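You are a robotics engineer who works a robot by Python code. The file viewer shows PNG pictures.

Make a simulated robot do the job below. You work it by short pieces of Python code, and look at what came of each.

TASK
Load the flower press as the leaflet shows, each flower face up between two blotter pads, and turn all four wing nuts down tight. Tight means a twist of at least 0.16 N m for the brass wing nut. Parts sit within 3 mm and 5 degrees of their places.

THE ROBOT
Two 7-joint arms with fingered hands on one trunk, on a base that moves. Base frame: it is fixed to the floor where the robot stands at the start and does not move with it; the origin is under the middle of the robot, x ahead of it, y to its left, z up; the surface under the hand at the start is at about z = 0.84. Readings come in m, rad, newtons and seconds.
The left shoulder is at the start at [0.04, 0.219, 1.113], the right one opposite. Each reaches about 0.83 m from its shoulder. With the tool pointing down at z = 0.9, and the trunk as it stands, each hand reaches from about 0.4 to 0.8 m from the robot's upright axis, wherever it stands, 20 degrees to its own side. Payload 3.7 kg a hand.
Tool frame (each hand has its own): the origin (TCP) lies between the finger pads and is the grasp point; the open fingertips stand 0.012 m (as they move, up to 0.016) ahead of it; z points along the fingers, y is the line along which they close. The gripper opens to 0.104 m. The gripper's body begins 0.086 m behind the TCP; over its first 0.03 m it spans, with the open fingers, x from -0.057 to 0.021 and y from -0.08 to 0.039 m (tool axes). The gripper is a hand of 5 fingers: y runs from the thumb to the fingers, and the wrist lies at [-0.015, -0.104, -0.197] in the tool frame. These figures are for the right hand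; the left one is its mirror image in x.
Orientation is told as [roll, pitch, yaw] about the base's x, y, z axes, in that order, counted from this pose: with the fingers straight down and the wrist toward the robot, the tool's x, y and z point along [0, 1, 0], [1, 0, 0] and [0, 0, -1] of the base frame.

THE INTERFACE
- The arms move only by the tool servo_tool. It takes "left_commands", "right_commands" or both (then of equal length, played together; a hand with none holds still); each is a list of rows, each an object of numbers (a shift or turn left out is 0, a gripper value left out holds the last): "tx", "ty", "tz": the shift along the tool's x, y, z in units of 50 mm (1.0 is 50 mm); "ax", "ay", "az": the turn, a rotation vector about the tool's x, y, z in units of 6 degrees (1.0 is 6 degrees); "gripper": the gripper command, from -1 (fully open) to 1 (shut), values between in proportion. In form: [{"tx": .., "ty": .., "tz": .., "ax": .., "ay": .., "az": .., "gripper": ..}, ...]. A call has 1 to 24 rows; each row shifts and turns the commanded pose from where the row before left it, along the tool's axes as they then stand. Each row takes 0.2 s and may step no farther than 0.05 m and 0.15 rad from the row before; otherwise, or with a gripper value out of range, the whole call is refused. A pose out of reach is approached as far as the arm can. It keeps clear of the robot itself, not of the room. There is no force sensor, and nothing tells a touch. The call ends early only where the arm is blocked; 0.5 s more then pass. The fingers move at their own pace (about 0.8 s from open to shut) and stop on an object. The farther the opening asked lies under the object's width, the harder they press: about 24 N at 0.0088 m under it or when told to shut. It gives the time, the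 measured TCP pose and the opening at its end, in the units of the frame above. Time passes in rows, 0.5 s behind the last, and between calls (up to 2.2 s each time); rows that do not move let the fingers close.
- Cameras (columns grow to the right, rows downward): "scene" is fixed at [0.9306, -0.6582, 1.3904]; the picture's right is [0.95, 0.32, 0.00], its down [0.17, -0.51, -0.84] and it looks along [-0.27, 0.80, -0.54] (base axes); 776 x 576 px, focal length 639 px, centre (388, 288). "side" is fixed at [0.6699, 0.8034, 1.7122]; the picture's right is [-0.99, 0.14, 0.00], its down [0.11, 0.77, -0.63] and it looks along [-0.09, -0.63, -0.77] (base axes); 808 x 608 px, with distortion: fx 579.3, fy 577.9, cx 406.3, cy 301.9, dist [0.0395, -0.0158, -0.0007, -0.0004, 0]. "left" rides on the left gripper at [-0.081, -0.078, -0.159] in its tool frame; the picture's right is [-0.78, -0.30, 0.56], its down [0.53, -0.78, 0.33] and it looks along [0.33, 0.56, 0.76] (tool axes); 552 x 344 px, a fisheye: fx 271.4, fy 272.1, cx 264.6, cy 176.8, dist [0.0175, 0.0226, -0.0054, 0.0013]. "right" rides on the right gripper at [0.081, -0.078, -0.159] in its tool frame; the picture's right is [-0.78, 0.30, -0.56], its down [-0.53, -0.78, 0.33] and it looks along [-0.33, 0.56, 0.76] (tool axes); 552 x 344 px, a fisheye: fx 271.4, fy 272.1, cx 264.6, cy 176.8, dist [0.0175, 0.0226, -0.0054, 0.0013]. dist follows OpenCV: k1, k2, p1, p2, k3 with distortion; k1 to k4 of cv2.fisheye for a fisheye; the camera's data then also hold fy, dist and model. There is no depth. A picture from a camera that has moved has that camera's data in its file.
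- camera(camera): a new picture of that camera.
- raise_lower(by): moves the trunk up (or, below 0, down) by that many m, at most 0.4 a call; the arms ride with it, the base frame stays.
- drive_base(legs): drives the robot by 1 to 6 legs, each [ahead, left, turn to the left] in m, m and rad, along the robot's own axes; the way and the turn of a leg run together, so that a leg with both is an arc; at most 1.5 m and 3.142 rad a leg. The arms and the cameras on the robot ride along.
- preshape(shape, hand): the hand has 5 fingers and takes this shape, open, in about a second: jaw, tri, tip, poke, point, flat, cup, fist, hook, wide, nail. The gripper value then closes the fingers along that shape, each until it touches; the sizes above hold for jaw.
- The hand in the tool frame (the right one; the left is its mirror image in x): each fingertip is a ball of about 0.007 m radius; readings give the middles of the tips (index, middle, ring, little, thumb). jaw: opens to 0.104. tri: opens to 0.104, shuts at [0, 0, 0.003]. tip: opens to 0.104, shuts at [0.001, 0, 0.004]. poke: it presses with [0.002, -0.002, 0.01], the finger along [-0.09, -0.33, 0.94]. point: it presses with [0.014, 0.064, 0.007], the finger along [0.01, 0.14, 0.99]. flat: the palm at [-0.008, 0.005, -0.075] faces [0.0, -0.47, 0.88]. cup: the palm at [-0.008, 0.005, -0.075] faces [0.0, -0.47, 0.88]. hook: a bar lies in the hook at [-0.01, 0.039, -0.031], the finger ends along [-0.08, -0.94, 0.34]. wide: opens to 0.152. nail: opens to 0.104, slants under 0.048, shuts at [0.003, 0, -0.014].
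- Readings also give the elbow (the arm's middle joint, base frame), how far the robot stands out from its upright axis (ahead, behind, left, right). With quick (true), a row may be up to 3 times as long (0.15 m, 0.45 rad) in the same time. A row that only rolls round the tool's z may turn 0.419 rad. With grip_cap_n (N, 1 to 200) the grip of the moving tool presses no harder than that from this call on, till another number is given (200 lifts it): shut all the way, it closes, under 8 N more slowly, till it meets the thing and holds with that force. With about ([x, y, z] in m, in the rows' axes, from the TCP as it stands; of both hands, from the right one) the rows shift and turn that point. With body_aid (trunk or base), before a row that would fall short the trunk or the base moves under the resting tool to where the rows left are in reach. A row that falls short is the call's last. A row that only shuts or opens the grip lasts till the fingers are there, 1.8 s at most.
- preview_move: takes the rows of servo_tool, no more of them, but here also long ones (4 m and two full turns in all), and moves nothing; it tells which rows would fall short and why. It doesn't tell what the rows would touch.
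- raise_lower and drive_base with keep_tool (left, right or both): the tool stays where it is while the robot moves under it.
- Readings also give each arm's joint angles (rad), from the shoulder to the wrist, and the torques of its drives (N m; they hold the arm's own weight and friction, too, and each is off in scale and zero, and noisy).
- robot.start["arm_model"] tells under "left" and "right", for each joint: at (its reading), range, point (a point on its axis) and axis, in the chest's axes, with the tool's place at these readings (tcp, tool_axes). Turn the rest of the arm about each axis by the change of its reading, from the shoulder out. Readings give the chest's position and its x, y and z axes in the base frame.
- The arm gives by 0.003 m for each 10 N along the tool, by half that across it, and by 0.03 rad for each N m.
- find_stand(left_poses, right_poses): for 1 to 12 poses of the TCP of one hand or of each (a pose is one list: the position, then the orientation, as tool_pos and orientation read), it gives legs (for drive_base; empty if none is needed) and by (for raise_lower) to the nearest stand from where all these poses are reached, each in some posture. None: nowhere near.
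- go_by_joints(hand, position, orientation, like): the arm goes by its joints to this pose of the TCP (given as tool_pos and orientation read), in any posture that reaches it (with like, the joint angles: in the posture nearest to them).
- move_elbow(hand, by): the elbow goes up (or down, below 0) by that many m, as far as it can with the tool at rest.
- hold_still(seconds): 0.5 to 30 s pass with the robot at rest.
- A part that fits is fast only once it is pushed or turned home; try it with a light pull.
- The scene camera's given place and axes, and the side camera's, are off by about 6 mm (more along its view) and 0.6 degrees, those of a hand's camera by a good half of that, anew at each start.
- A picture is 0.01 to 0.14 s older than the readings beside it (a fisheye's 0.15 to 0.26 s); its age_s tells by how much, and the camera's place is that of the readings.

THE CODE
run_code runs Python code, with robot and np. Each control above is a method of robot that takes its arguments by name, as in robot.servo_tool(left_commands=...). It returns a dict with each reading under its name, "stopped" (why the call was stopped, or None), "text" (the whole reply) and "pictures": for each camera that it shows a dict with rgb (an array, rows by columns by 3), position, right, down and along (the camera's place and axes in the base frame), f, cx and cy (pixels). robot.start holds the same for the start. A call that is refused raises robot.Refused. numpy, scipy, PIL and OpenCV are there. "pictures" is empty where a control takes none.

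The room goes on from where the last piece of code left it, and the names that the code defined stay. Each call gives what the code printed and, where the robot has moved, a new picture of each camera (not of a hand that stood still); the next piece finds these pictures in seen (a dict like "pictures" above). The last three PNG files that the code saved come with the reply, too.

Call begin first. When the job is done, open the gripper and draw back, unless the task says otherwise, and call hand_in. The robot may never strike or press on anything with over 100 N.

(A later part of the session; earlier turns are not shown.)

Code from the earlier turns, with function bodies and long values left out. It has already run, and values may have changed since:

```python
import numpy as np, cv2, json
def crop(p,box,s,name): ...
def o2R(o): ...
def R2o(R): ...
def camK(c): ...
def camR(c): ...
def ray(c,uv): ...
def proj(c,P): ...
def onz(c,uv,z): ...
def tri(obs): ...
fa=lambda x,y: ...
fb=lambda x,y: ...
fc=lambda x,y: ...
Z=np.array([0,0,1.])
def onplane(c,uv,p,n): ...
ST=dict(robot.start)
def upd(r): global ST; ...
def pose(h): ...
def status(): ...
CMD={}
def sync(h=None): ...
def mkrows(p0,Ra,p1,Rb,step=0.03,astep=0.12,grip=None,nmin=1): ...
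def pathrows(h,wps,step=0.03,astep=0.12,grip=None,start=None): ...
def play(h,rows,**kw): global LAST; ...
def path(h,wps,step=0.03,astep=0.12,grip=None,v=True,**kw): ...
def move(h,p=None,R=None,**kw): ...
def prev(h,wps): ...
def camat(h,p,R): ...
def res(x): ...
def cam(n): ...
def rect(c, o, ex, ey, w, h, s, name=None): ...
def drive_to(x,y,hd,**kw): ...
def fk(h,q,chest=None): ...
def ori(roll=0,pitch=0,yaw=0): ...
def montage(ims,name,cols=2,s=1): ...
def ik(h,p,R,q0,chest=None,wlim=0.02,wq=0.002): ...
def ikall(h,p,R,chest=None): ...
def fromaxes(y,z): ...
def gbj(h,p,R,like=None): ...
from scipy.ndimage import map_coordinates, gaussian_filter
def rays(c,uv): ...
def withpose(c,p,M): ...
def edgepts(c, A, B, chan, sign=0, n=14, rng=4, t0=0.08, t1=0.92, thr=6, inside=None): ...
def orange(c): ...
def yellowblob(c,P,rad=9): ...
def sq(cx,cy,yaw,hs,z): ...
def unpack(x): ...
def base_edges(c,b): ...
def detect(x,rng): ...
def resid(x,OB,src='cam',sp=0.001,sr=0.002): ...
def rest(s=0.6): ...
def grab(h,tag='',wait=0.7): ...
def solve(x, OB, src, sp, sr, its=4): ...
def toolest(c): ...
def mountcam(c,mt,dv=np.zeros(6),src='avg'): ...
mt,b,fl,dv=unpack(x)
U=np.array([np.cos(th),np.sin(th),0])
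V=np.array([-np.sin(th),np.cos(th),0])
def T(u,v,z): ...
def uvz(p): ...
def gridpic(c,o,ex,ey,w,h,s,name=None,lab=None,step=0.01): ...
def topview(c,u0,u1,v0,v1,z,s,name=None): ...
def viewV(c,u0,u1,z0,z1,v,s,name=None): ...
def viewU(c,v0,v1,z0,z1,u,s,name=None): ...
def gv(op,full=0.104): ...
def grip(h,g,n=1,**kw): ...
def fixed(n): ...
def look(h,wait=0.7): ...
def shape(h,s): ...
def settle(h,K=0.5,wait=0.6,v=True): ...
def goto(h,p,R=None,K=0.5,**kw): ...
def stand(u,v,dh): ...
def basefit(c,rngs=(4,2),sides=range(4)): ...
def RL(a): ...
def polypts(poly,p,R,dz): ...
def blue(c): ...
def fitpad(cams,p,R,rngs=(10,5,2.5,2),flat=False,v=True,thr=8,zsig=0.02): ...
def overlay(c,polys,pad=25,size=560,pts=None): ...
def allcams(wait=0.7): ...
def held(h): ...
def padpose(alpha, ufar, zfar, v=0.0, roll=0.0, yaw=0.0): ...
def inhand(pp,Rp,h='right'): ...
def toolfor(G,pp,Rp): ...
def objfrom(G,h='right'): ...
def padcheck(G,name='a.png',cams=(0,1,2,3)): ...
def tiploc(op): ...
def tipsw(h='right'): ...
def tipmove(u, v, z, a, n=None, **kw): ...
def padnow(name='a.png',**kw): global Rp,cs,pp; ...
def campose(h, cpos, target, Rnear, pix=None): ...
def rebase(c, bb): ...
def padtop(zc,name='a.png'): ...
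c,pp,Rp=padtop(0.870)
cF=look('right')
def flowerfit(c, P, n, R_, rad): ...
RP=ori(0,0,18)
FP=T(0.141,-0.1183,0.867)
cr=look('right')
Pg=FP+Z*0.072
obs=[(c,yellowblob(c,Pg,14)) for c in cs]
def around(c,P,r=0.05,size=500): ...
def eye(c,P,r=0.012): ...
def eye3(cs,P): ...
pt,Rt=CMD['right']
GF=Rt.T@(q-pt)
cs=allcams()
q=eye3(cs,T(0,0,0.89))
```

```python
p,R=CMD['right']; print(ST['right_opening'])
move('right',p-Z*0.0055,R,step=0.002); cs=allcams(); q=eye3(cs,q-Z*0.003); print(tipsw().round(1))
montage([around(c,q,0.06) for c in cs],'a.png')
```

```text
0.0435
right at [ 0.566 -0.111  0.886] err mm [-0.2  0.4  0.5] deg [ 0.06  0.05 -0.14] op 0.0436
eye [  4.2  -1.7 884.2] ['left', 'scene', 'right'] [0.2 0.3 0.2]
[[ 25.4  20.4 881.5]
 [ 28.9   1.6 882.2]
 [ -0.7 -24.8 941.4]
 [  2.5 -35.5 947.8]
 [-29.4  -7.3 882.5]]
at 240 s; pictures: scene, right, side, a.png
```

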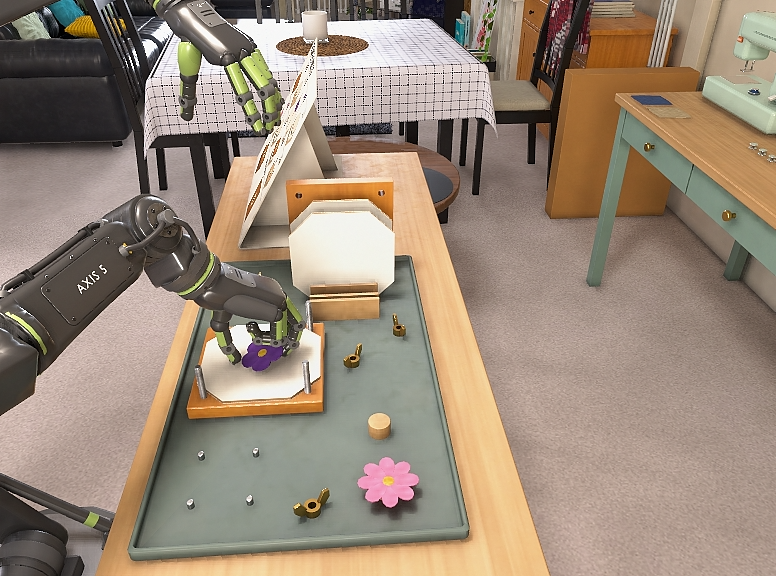

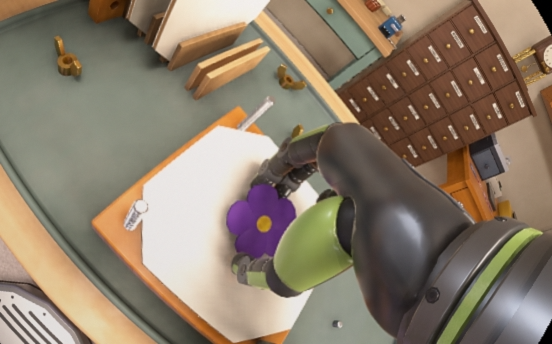

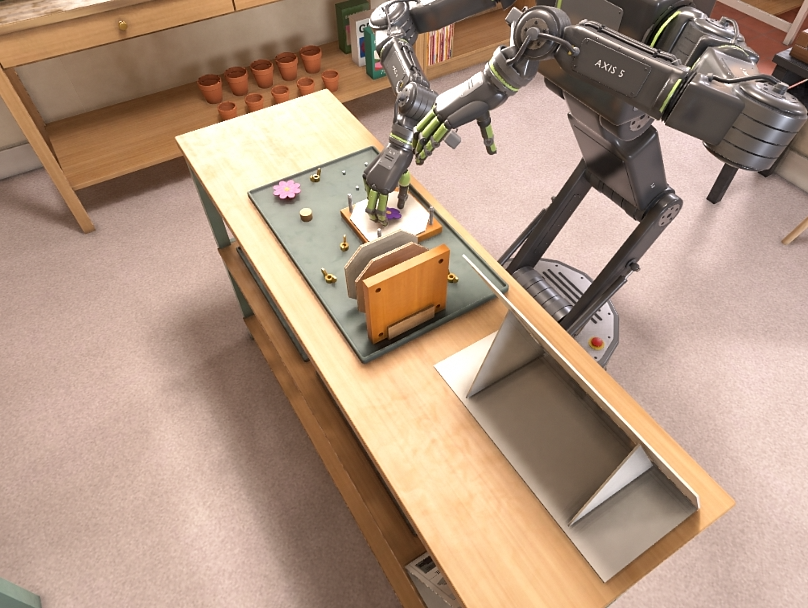

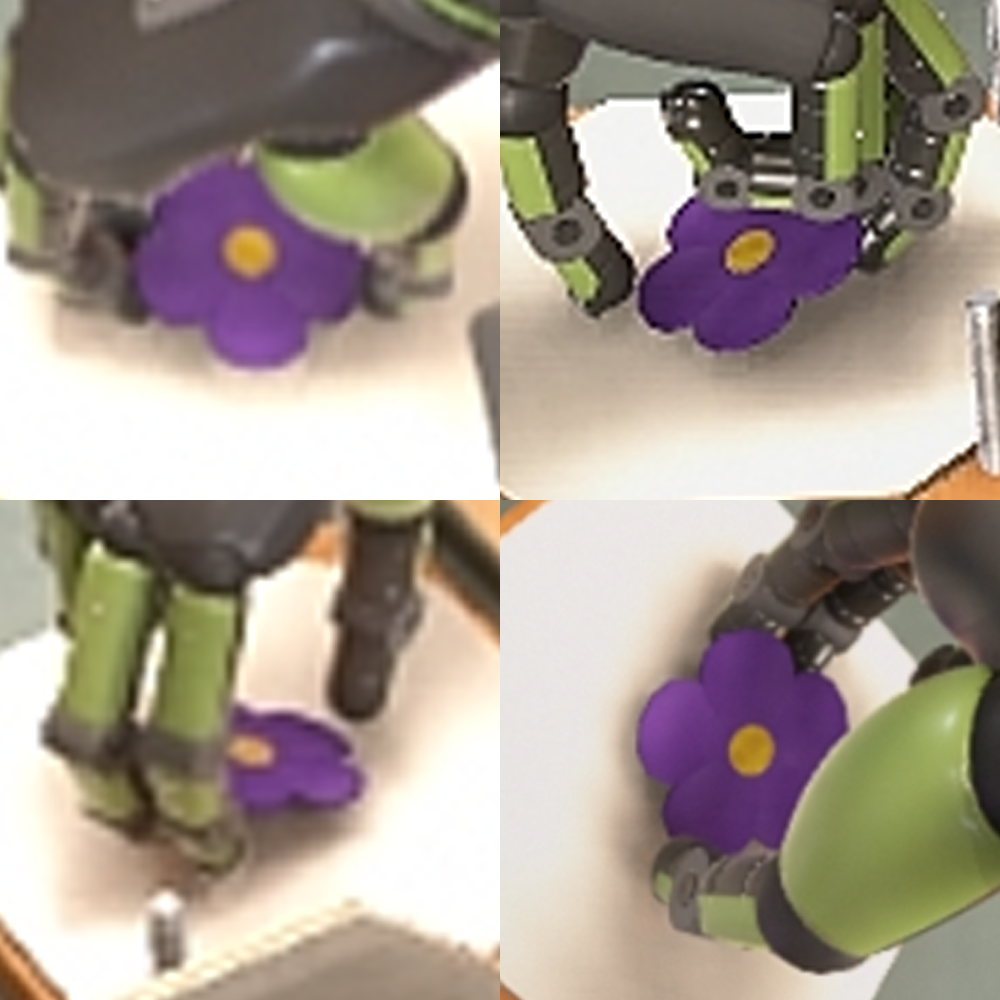

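```python
p,R=CMD['right']
move('right',p-0.0050*U+0.0012*V,R,step=0.001); cs=allcams(); q=eye3(cs,q-0.004*U)
a=[around(c,q,0.06) for c in cs[:2]]
rows=[{'gripper':gv(o)} for o in (0.050,0.054,0.058,0.062,0.068,0.076,0.076)]
play('right',rows); cs=allcams(); q=eye3(cs,q-0.006*Z+0.002*U); print(ST['right_opening'])
montage(a+[around(c,q,0.06) for c in cs[:2]],'a.png')
```

```text
right at [ 0.5623 -0.1117  0.8845] err mm [ 1.2  0.6 -1. ] deg [ 0.13 -0.03 -0.14] op 0.0447
eye [ -0.5  -1.9 883.9] ['left', 'scene', 'right'] [0.2 0.2 0.3]
eye [ -4.6   0.4 874.8] ['left', 'scene', 'side', 'right'] [0.2 0.3 0.2 0.2]
0.0755
at 246 s; pictures: scene, right, side, a.png
```

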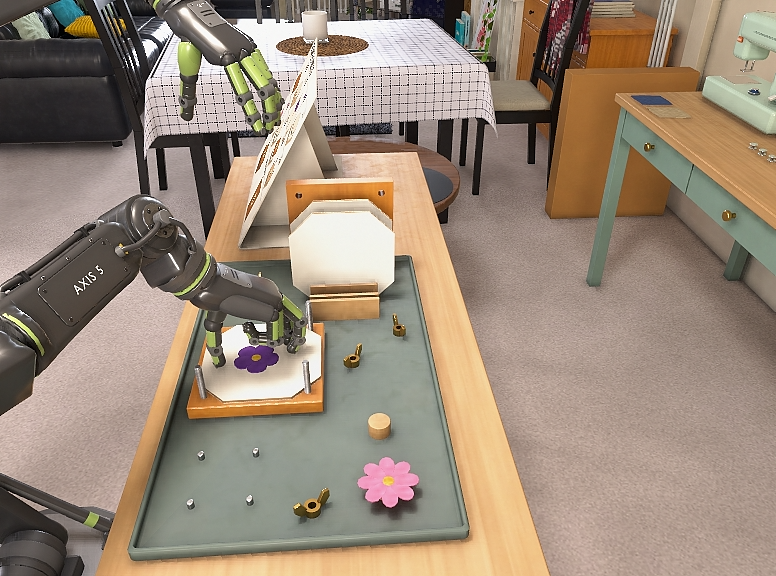

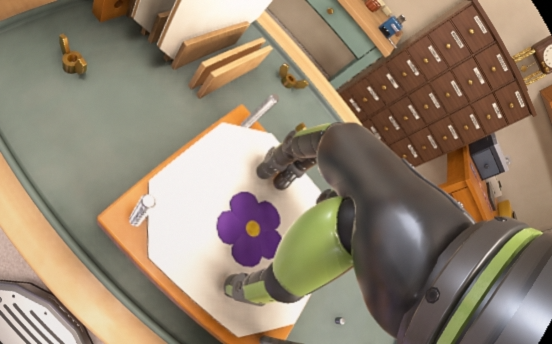

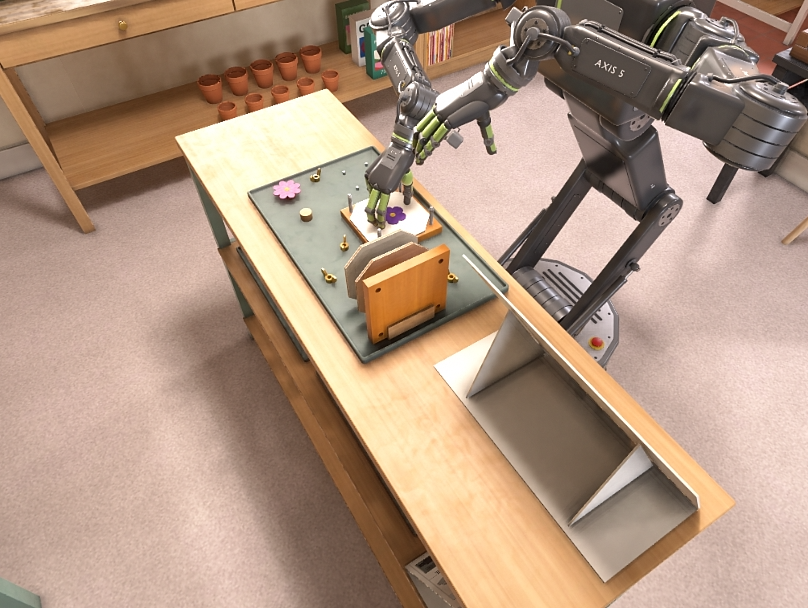

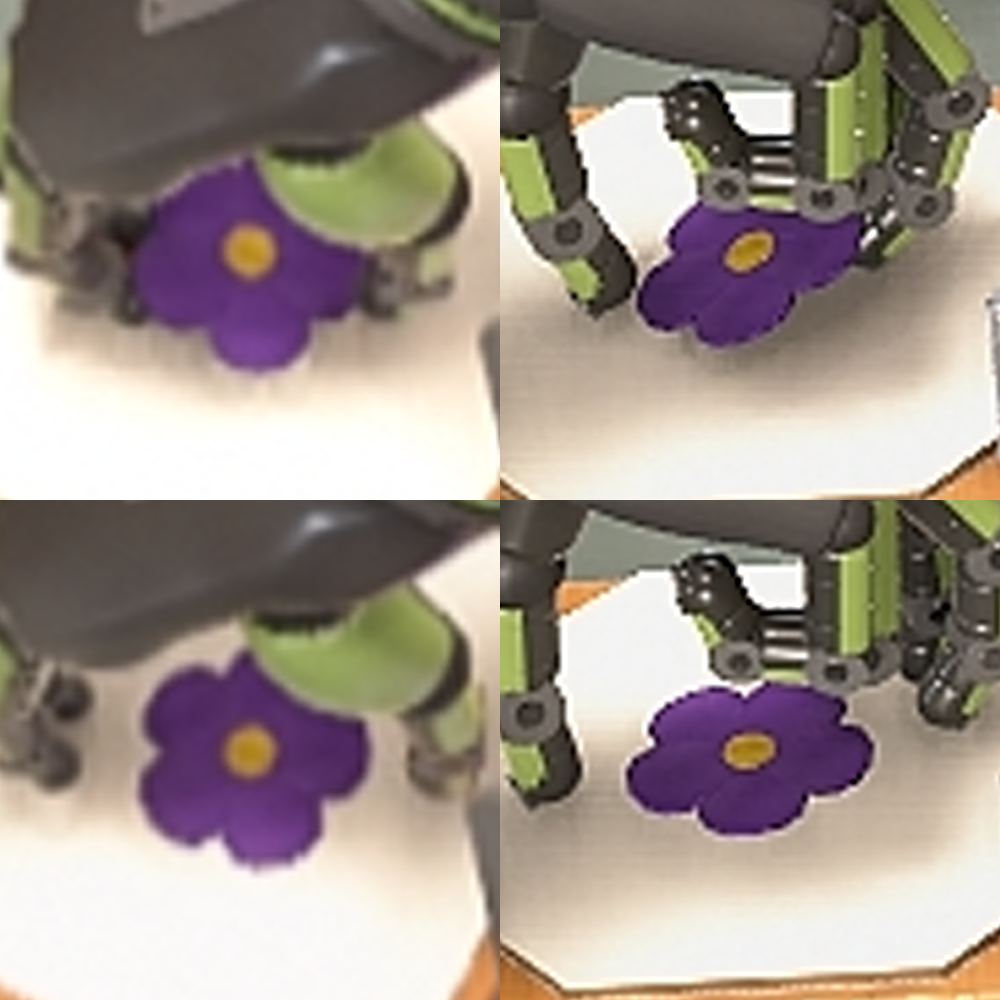

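```python
def tippos(i,h='right',n=1): return np.array(ST[h+'_fingertips'][i])
TH=np.array([0,-0.0445,0.0033]); print(ST['right_fingertips'])
def thumbto(u,v,zb,**kw):  # zb: height of the ball's underside
    R=CMD['right'][1]; return move('right',T(u,v,zb+0.007)-R@TH,R,**kw)
move('right',None,RP)
thumbto(-0.046,0.0004,0.8755); settle('right',0.3); thumbto(-0.044,0.0004,0.8738)
for u_ in(-0.038,-0.036,-0.034):
    thumbto(u_,0.0004,0.8738,step=0.001); cs=allcams(); q=eye3(cs,q)
montage([around(c,q,0.06) for c in cs],'a.png')
```

```text
[[0.009, 0.0453, 0.0037], [-0.009, 0.0448, 0.0039], [-0.0254, -0.0078, -0.0559], [-0.0366, -0.0081, -0.0623], [-0.0011, -0.0465, 0.003]]
right at [ 0.5622 -0.1113  0.8845] err mm [ 1.1  1.  -1. ] deg [ 0.2  -0.05 -0.19] op 0.0755
right at [ 0.5602 -0.1021  0.8856] err mm [ 1.3 -1.  -0.2] deg [ 0.2  -0.05 -0.19] op 0.0755
right est [ -3.   12.4 885.2] err uvz [ 0.7 -1.7 -0.6] [ 0.16 -0.21 -0.16]
right at [ 0.5607 -0.1005  0.8851] err mm [-0.1 -0.1  0.9] deg [ 0.27 -0.35 -0.14] op 0.075
right at [ 0.5661 -0.0995  0.8841] err mm [-0.2 -1.5 -0.1] deg [ 0.27 -0.35 -0.14] op 0.0753
eye [ -3.3  -0.9 874.8] ['scene', 'side', 'right'] [0.4 0.7 0.7]
right at [ 0.5673 -0.0977  0.8845] err mm [-0.8 -0.5  0.3] deg [ 0.27 -0.35 -0.2 ] op 0.075
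eye [ -3.   -0.4 874.9] ['scene', 'side', 'right'] [0.3 0.4 0.5]
right at [ 0.5694 -0.0961  0.8845] err mm [-0.5  0.3  0.3] deg [ 0.27 -0.35 -0.14] op 0.0754
eye [ -3.    0.1 874.7] ['scene', 'side', 'right'] [0.3 0.2 0.2]
at 254 s; pictures: scene, right, side, a.png
```

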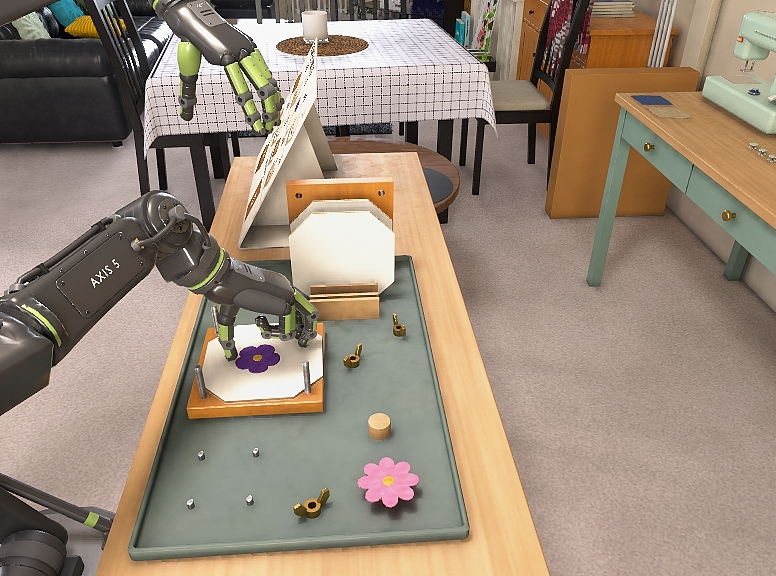

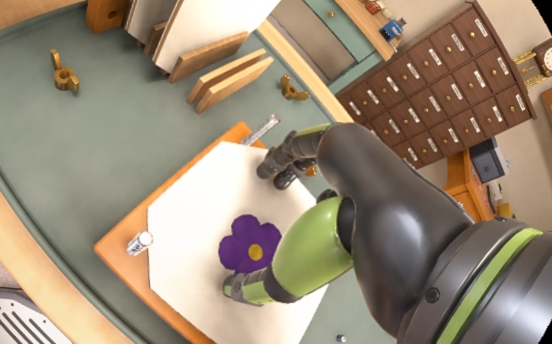

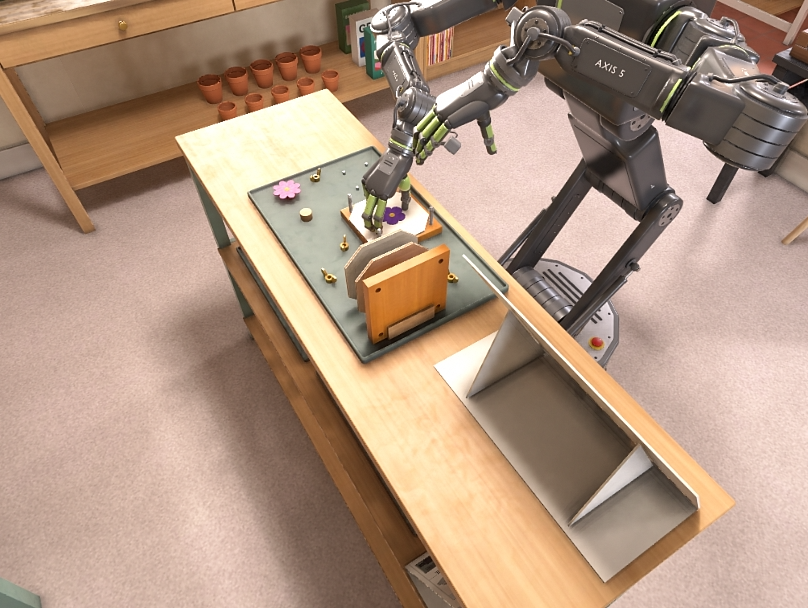

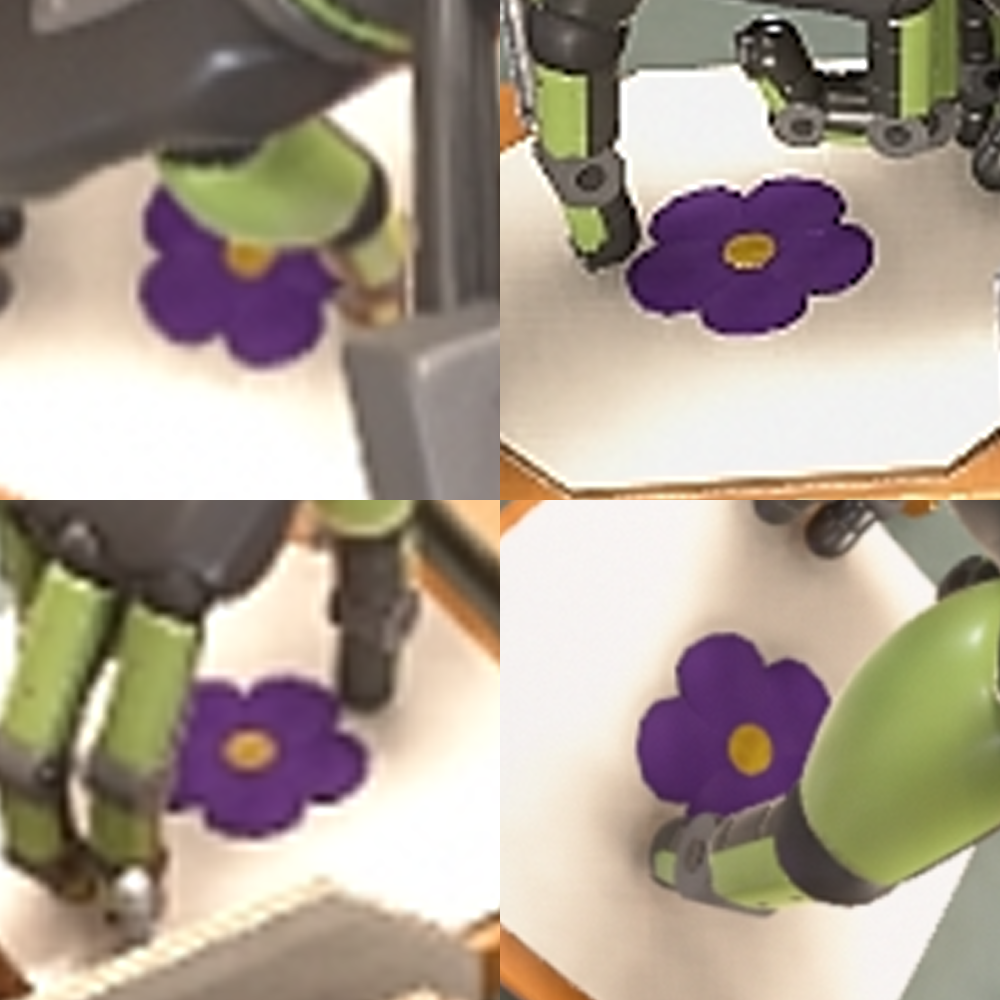

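```python
pp,Rp=fitpad(cs[:3],pp,Rp,rngs=(4,2.5,2),flat=True,zsig=0.001)
for u_ in(-0.032,-0.030,-0.028):
    thumbto(u_,0.0004,0.8738,step=0.001); cs=allcams(); q=eye3(cs,q)
pp,Rp=fitpad(cs[:3],pp,Rp,rngs=(4,2.5,2),flat=True,zsig=0.001); print(ST['right_fingertips'])
montage([around(c,q,0.06) for c in cs],'a.png')
```

```text
pad centre [  4.4   0.1 869.9] rpy [0.   0.   1.21] med 0.43 137
right at [ 0.5709 -0.094   0.8837] err mm [-0.9  1.6 -0.5] deg [ 0.2  -0.26 -0.14] op 0.0752
eye [ -1.2  -0.  874.6] ['scene', 'side', 'right'] [0.2 0.2 0.2]
right at [ 0.5723 -0.0945  0.8852] err mm [-1.3  0.3  1. ] deg [ 0.43 -0.36  0.14] op 0.0749
eye [ -0.1   0.  874.5] ['scene', 'side', 'right'] [0.2 0.3 0.3]
right at [ 0.5747 -0.0936  0.8846] err mm [-0.7  0.4  0.4] deg [ 0.36 -0.27  0.14] op 0.076
eye [  1.8  -0.4 874.7] ['scene', 'side', 'right'] [0.3 0.4 0.4]
pad centre [  4.3   0.2 869.8] rpy [0.   0.   1.22] med 0.42 146
[[0.009, 0.0453, 0.0037], [-0.0088, 0.0456, 0.0037], [-0.0254, -0.0078, -0.0559], [-0.0366, -0.0081, -0.0623], [-0.0002, -0.0458, 0.0037]]
at 258 s; pictures: scene, right, side, a.png
```

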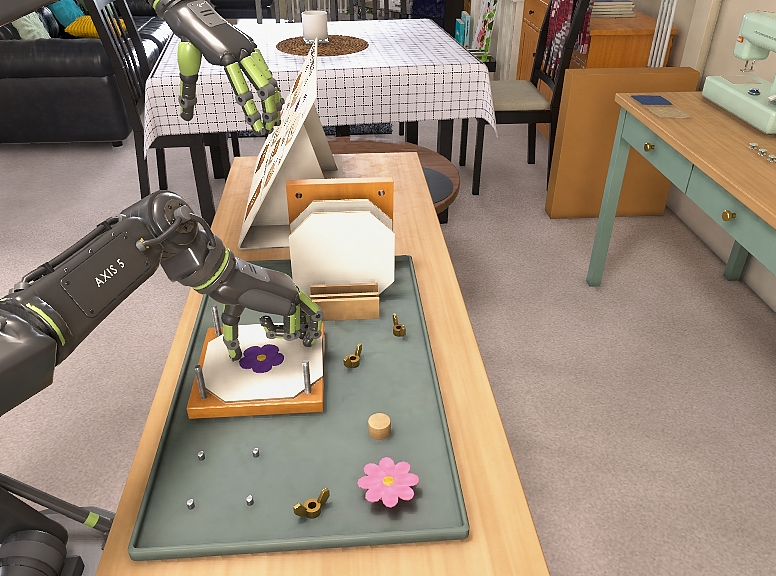

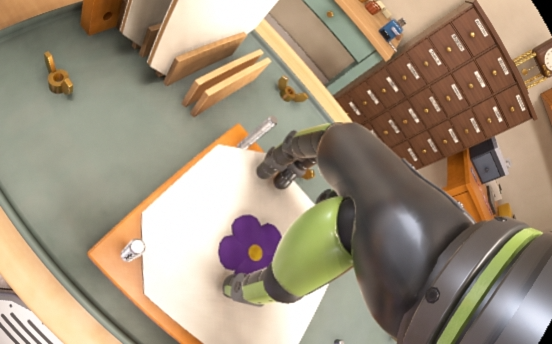

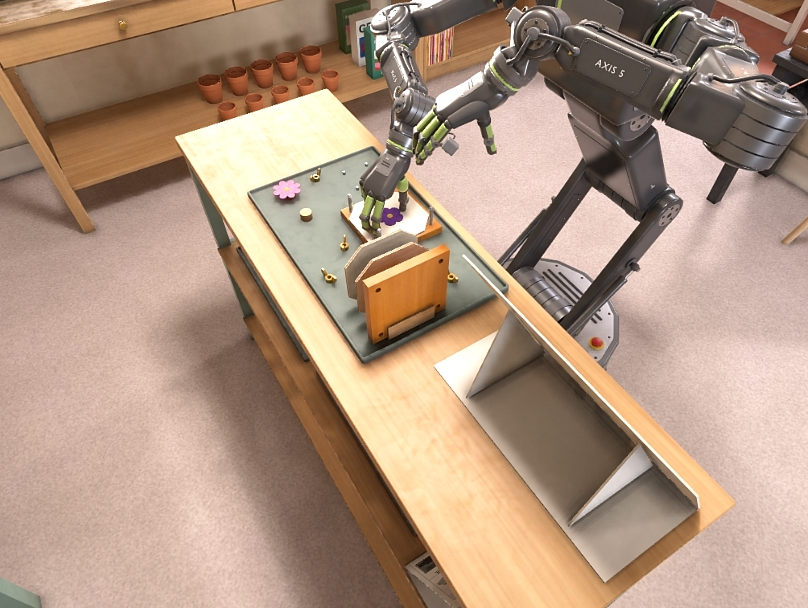

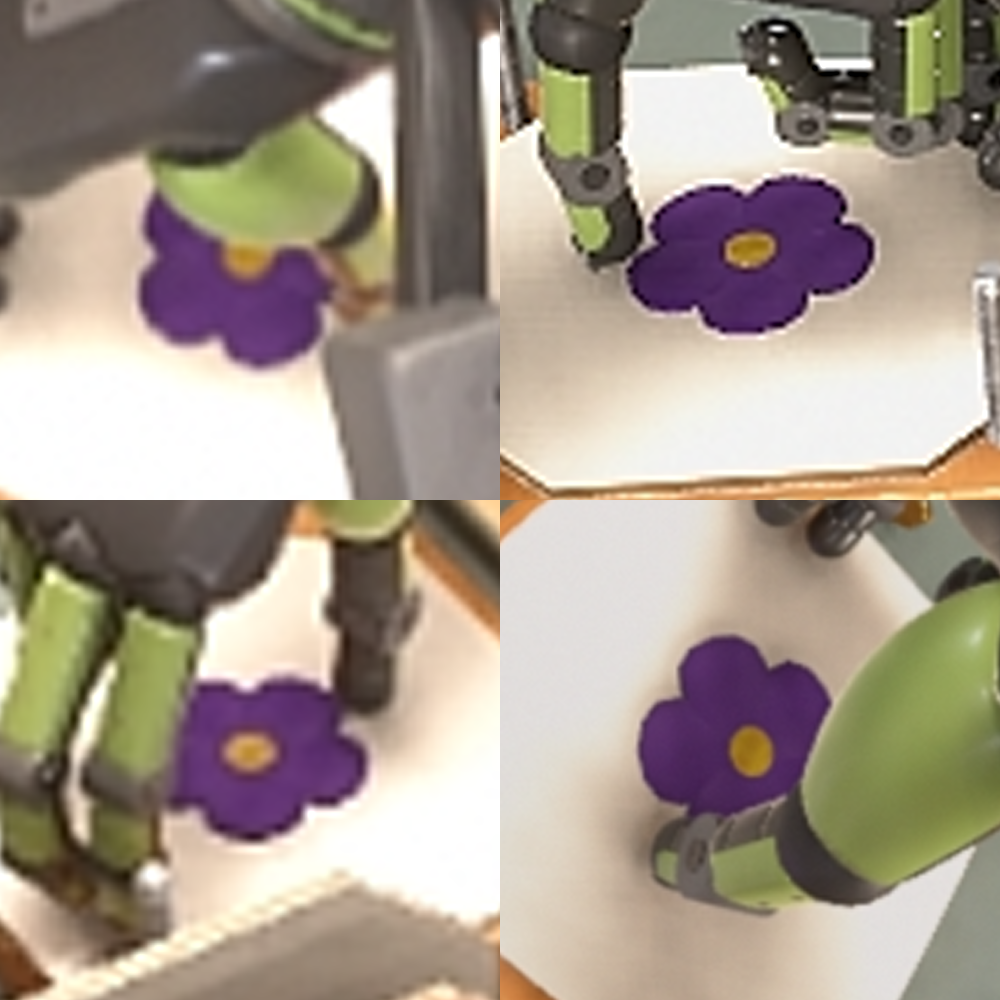

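```python
thumbto(-0.0260,0.0006,0.8738,step=0.001); cs=allcams(); q=eye3(cs,q)
for u_ in(-0.028,-0.030):
    thumbto(u_,0.0006,0.8738,step=0.001); cs=allcams(); q=eye3(cs,q); pp,Rp=fitpad(cs[:3],pp,Rp,rngs=(4,2.5,2),flat=True,zsig=0.001)
```

```text
right at [ 0.5774 -0.0934  0.8842] err mm [ 0.2 -0.4  0. ] deg [ 0.23 -0.31 -0.14] op 0.0752
eye [  5.   -0.3 874.8] ['scene', 'side', 'right'] [0.3 0.4 0.4]
right at [ 0.5769 -0.0925  0.8848] err mm [1.6 1.3 0.6] deg [ 0.43 -0.36 -0.2 ] op 0.0755
eye [  5.3   0.2 875. ] ['scene', 'side', 'right'] [0.5 0.2 0.5]
pad centre [  4.4   0.2 869.9] rpy [0.   0.   1.19] med 0.38 144
right at [ 0.5757 -0.0931  0.8829] err mm [ 2.2  1.5 -1.3] deg [ 0.39 -0.4  -0.26] op 0.0761
eye [  3.7   0.5 874.4] ['scene', 'side', 'right'] [0.1 0.5 0.6]
pad centre [  3.4   0.1 869.9] rpy [0.   0.   1.35] med 0.37 140
at 262 s; pictures: scene, side
```

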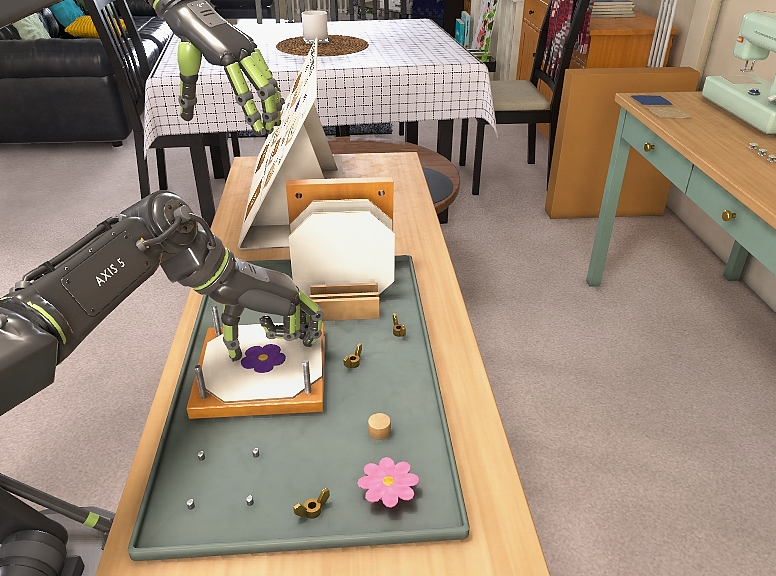

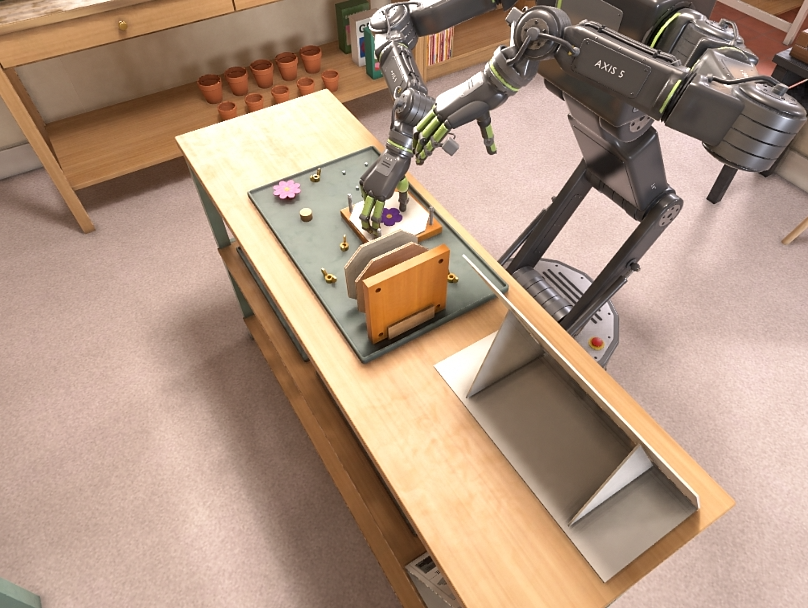

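```python
u_=-0.030
for k in range(5):
    e=(uvz(q)[0]+uvz(pp)[0])/2-0.0005
    if e<0.0005: break
    u_-=min(0.0015,e); thumbto(u_,0.0006,0.8738,step=0.001); cs=allcams(); q=eye3(cs,q); pp,Rp=fitpad(cs[:3],pp,Rp,rngs=(4,2.5,2),flat=True,zsig=0.001)
p,R=CMD['right']; move('right',p+Z*0.006,R,step=0.002); move('right',p+Z*0.09,R,step=0.02)
c,pp,Rp=padtop(0.870); print('flower',uvz(onz(c,eye(c,q),0.875)))
```

```text
right at [ 0.5727 -0.095   0.8842] err mm [0.6 0.2 0. ] deg [ 0.2  -0.26 -0.2 ] op 0.0749
eye [  2.3  -1.  874.7] ['scene', 'side', 'right'] [0.2 0.4 0.4]
pad centre [  1.5  -0.5 869.9] rpy [0.   0.   1.24] med 0.39 144
right at [ 0.5721 -0.0953  0.8847] err mm [1.2 0.4 0.5] deg [ 0.34 -0.52 -0.26] op 0.0756
eye [  2.1  -0.5 874.9] ['scene', 'side', 'right'] [0.4 0.2 0.4]
pad centre [  1.2  -0.4 869.9] rpy [0.   0.   1.38] med 0.38 145
right at [ 0.5719 -0.0951  0.8842] err mm [2.1 1.1 0. ] deg [ 0.27 -0.43 -0.14] op 0.0753
eye [  0.8  -0.7 874.5] ['scene', 'side', 'right'] [0.2 0.2 0.3]
pad centre [  0.4  -0.4 869.8] rpy [0.   0.   1.45] med 0.41 143
right at [ 0.5705 -0.0977  0.8886] err mm [ 0.7 -1.5 -1.6] deg [ 0.13 -0.02 -0.2 ] op 0.0749
right at [ 0.5699 -0.0954  0.9737] err mm [ 0.1  0.8 -0.5] deg [ 0.21 -0.1  -0.2 ] op 0.075
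right est [ 30.9 -85.2 959.5] err uvz [-0.9 -0.3 -0.8] [ 0.12 -0.13 -0.35]
base offset mm [-0.6 -0.2] deg 0.15 edges [(0, 12), (1, 12), (2, 11), (3, 12)] med 0.25
pad centre [ -0.8  -0.7 870.7] rpy [0.   0.   1.61] med 0.13 70
flower [ 0.     -0.0007  0.875 ]
at 272 s; pictures: scene, right, side, a.png
```

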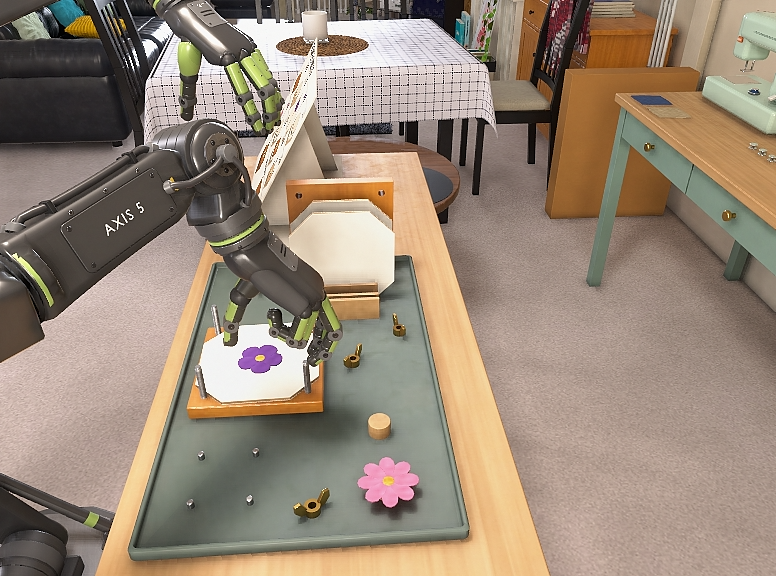

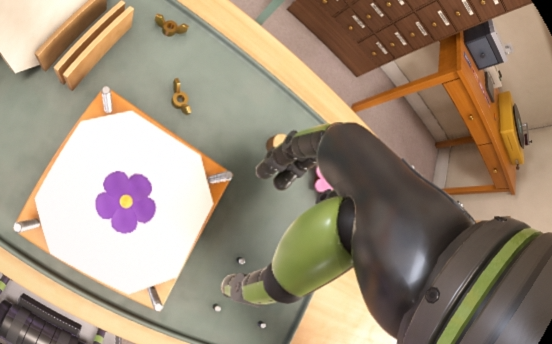

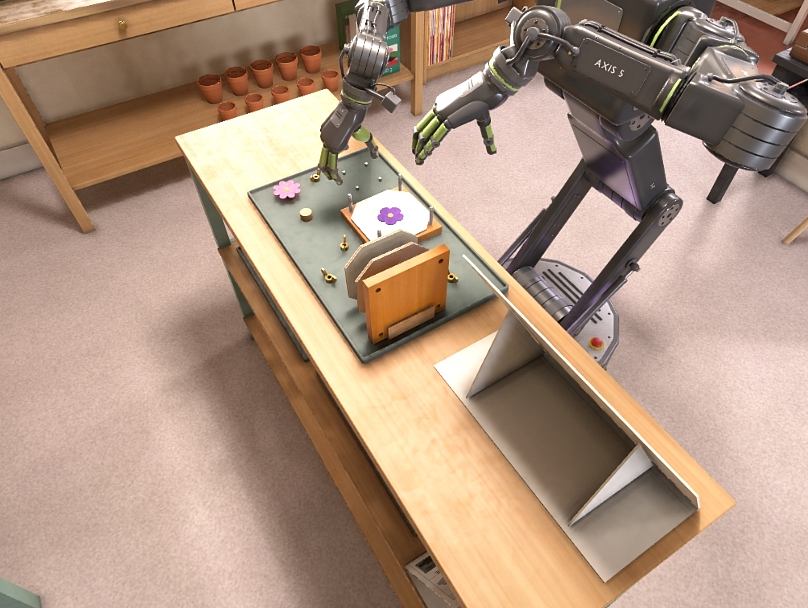

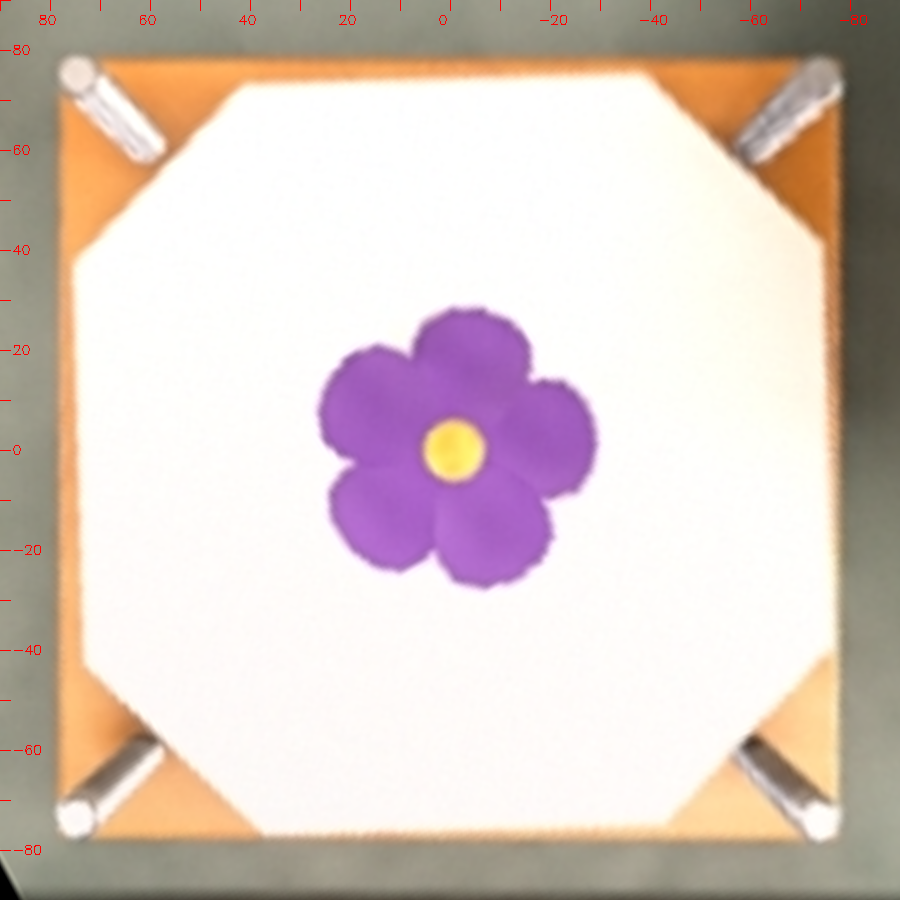

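```python
def flyaw(c,q,n,ref):
    # turn of the n-petalled outline, counted from a petal at angle ref (deg, from U to V)
    an=np.radians(np.arange(0,360,2)); rr=np.arange(0.014,0.037,0.0005)
    P=q+rr[None,:,None]*(np.cos(an)[:,None,None]*U+np.sin(an)[:,None,None]*V); uv=proj(c,P.reshape(-1,3))
    f=c['rgb'].astype(float); ch=(f[...,0]+f[...,2])/2-f[...,1]
    w=map_coordinates(ch,[uv[:,1],uv[:,0]],order=1).reshape(len(an),-1); w=np.clip(w/np.median(w[:,0])*2-0.4,0,1).sum(1)
    return (np.degrees(np.angle((w*np.exp(1j*n*an)).sum()))/n-ref+180/n)%(360/n)-180/n
q=onz(c,eye(c,q),0.875); y0=flyaw(c,q,5,-90); print(y0, flyaw(cF,onz(cF,eye(cF,fl[0]),0.867),5,-90), flyaw(cF,onz(cF,eye(cF,fl[1]),0.867),8,-90))
Ra=ori(0,0,18+y0); ctr=T(0,-0.0007,0)
move('right',ctr+Z*0.95,Ra,grip=gv(0.024)); goto('right',ctr+Z*0.892,Ra,step=0.015); print(ST['right_fingertips'])
move('right',ctr+Z*0.8853,Ra,step=0.0015); rest()
move('right',ctr+Z*0.8853+0.0003*V,ori(0,0,18-0.5),astep=0.02); rest()
cs=allcams(); montage([around(c,q,0.06) for c in cs],'b.png')
p,R=CMD['right']; move('right',p+Z*0.006,R,step=0.002); move('right',p+Z*0.09,R,step=0.02)
c,pp,Rp=padtop(0.870); q=onz(c,eye(c,q),0.875); print('flower',uvz(q),flyaw(c,q,5,-90))
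```

```text
6.930070576601139 0.047624405884775456 0.0330997734591989
right at [ 0.568  -0.1125  0.9502] err mm [-0.2  0.8  0.2] deg [-0.08 -0.   -0.07] op 0.0256
right est [  0.4  -0.9 891.3] err uvz [ 0.4 -0.2 -0.7] [ 0.08  0.06 -0.17]
[[0.0089, 0.0185, 0.0033], [-0.0094, 0.0189, 0.0037], [-0.0249, -0.0067, -0.0564], [-0.036, -0.0078, -0.0617], [0.0009, -0.0193, 0.0028]]
right at [ 0.5675 -0.1132  0.8862] err mm [-0.7  0.1  0.9] deg [ 0.12  0.05 -0.13] op 0.0237
right at [ 0.5698 -0.1127  0.8866] err mm [1.7 0.3 1.3] deg [0.   0.   0.25] op 0.0263
right at [ 0.5681 -0.1123  0.891 ] err mm [ 0.   0.7 -0.3] deg [-0.07  0.17  0.25] op 0.026
right at [ 0.5693 -0.1136  0.9739] err mm [ 1.2 -0.6 -1.4] deg [-0.11  0.13  0.25] op 0.026
right est [ 32.9 -84.8 960.8] err uvz [1.1 0.1 0.5] [-0.05  0.03  0.07]
base offset mm [ 0.  -0.4] deg 0.19 edges [(0, 12), (1, 10), (2, 11), (3, 12)] med 0.29
pad centre [ -1.   -0.6 870.5] rpy [0.   0.   1.71] med 0.15 70
flower [-0.0004  0.      0.875 ] 6.304691381539413
at 288 s; pictures: scene, right, side, b.png, a.png
```

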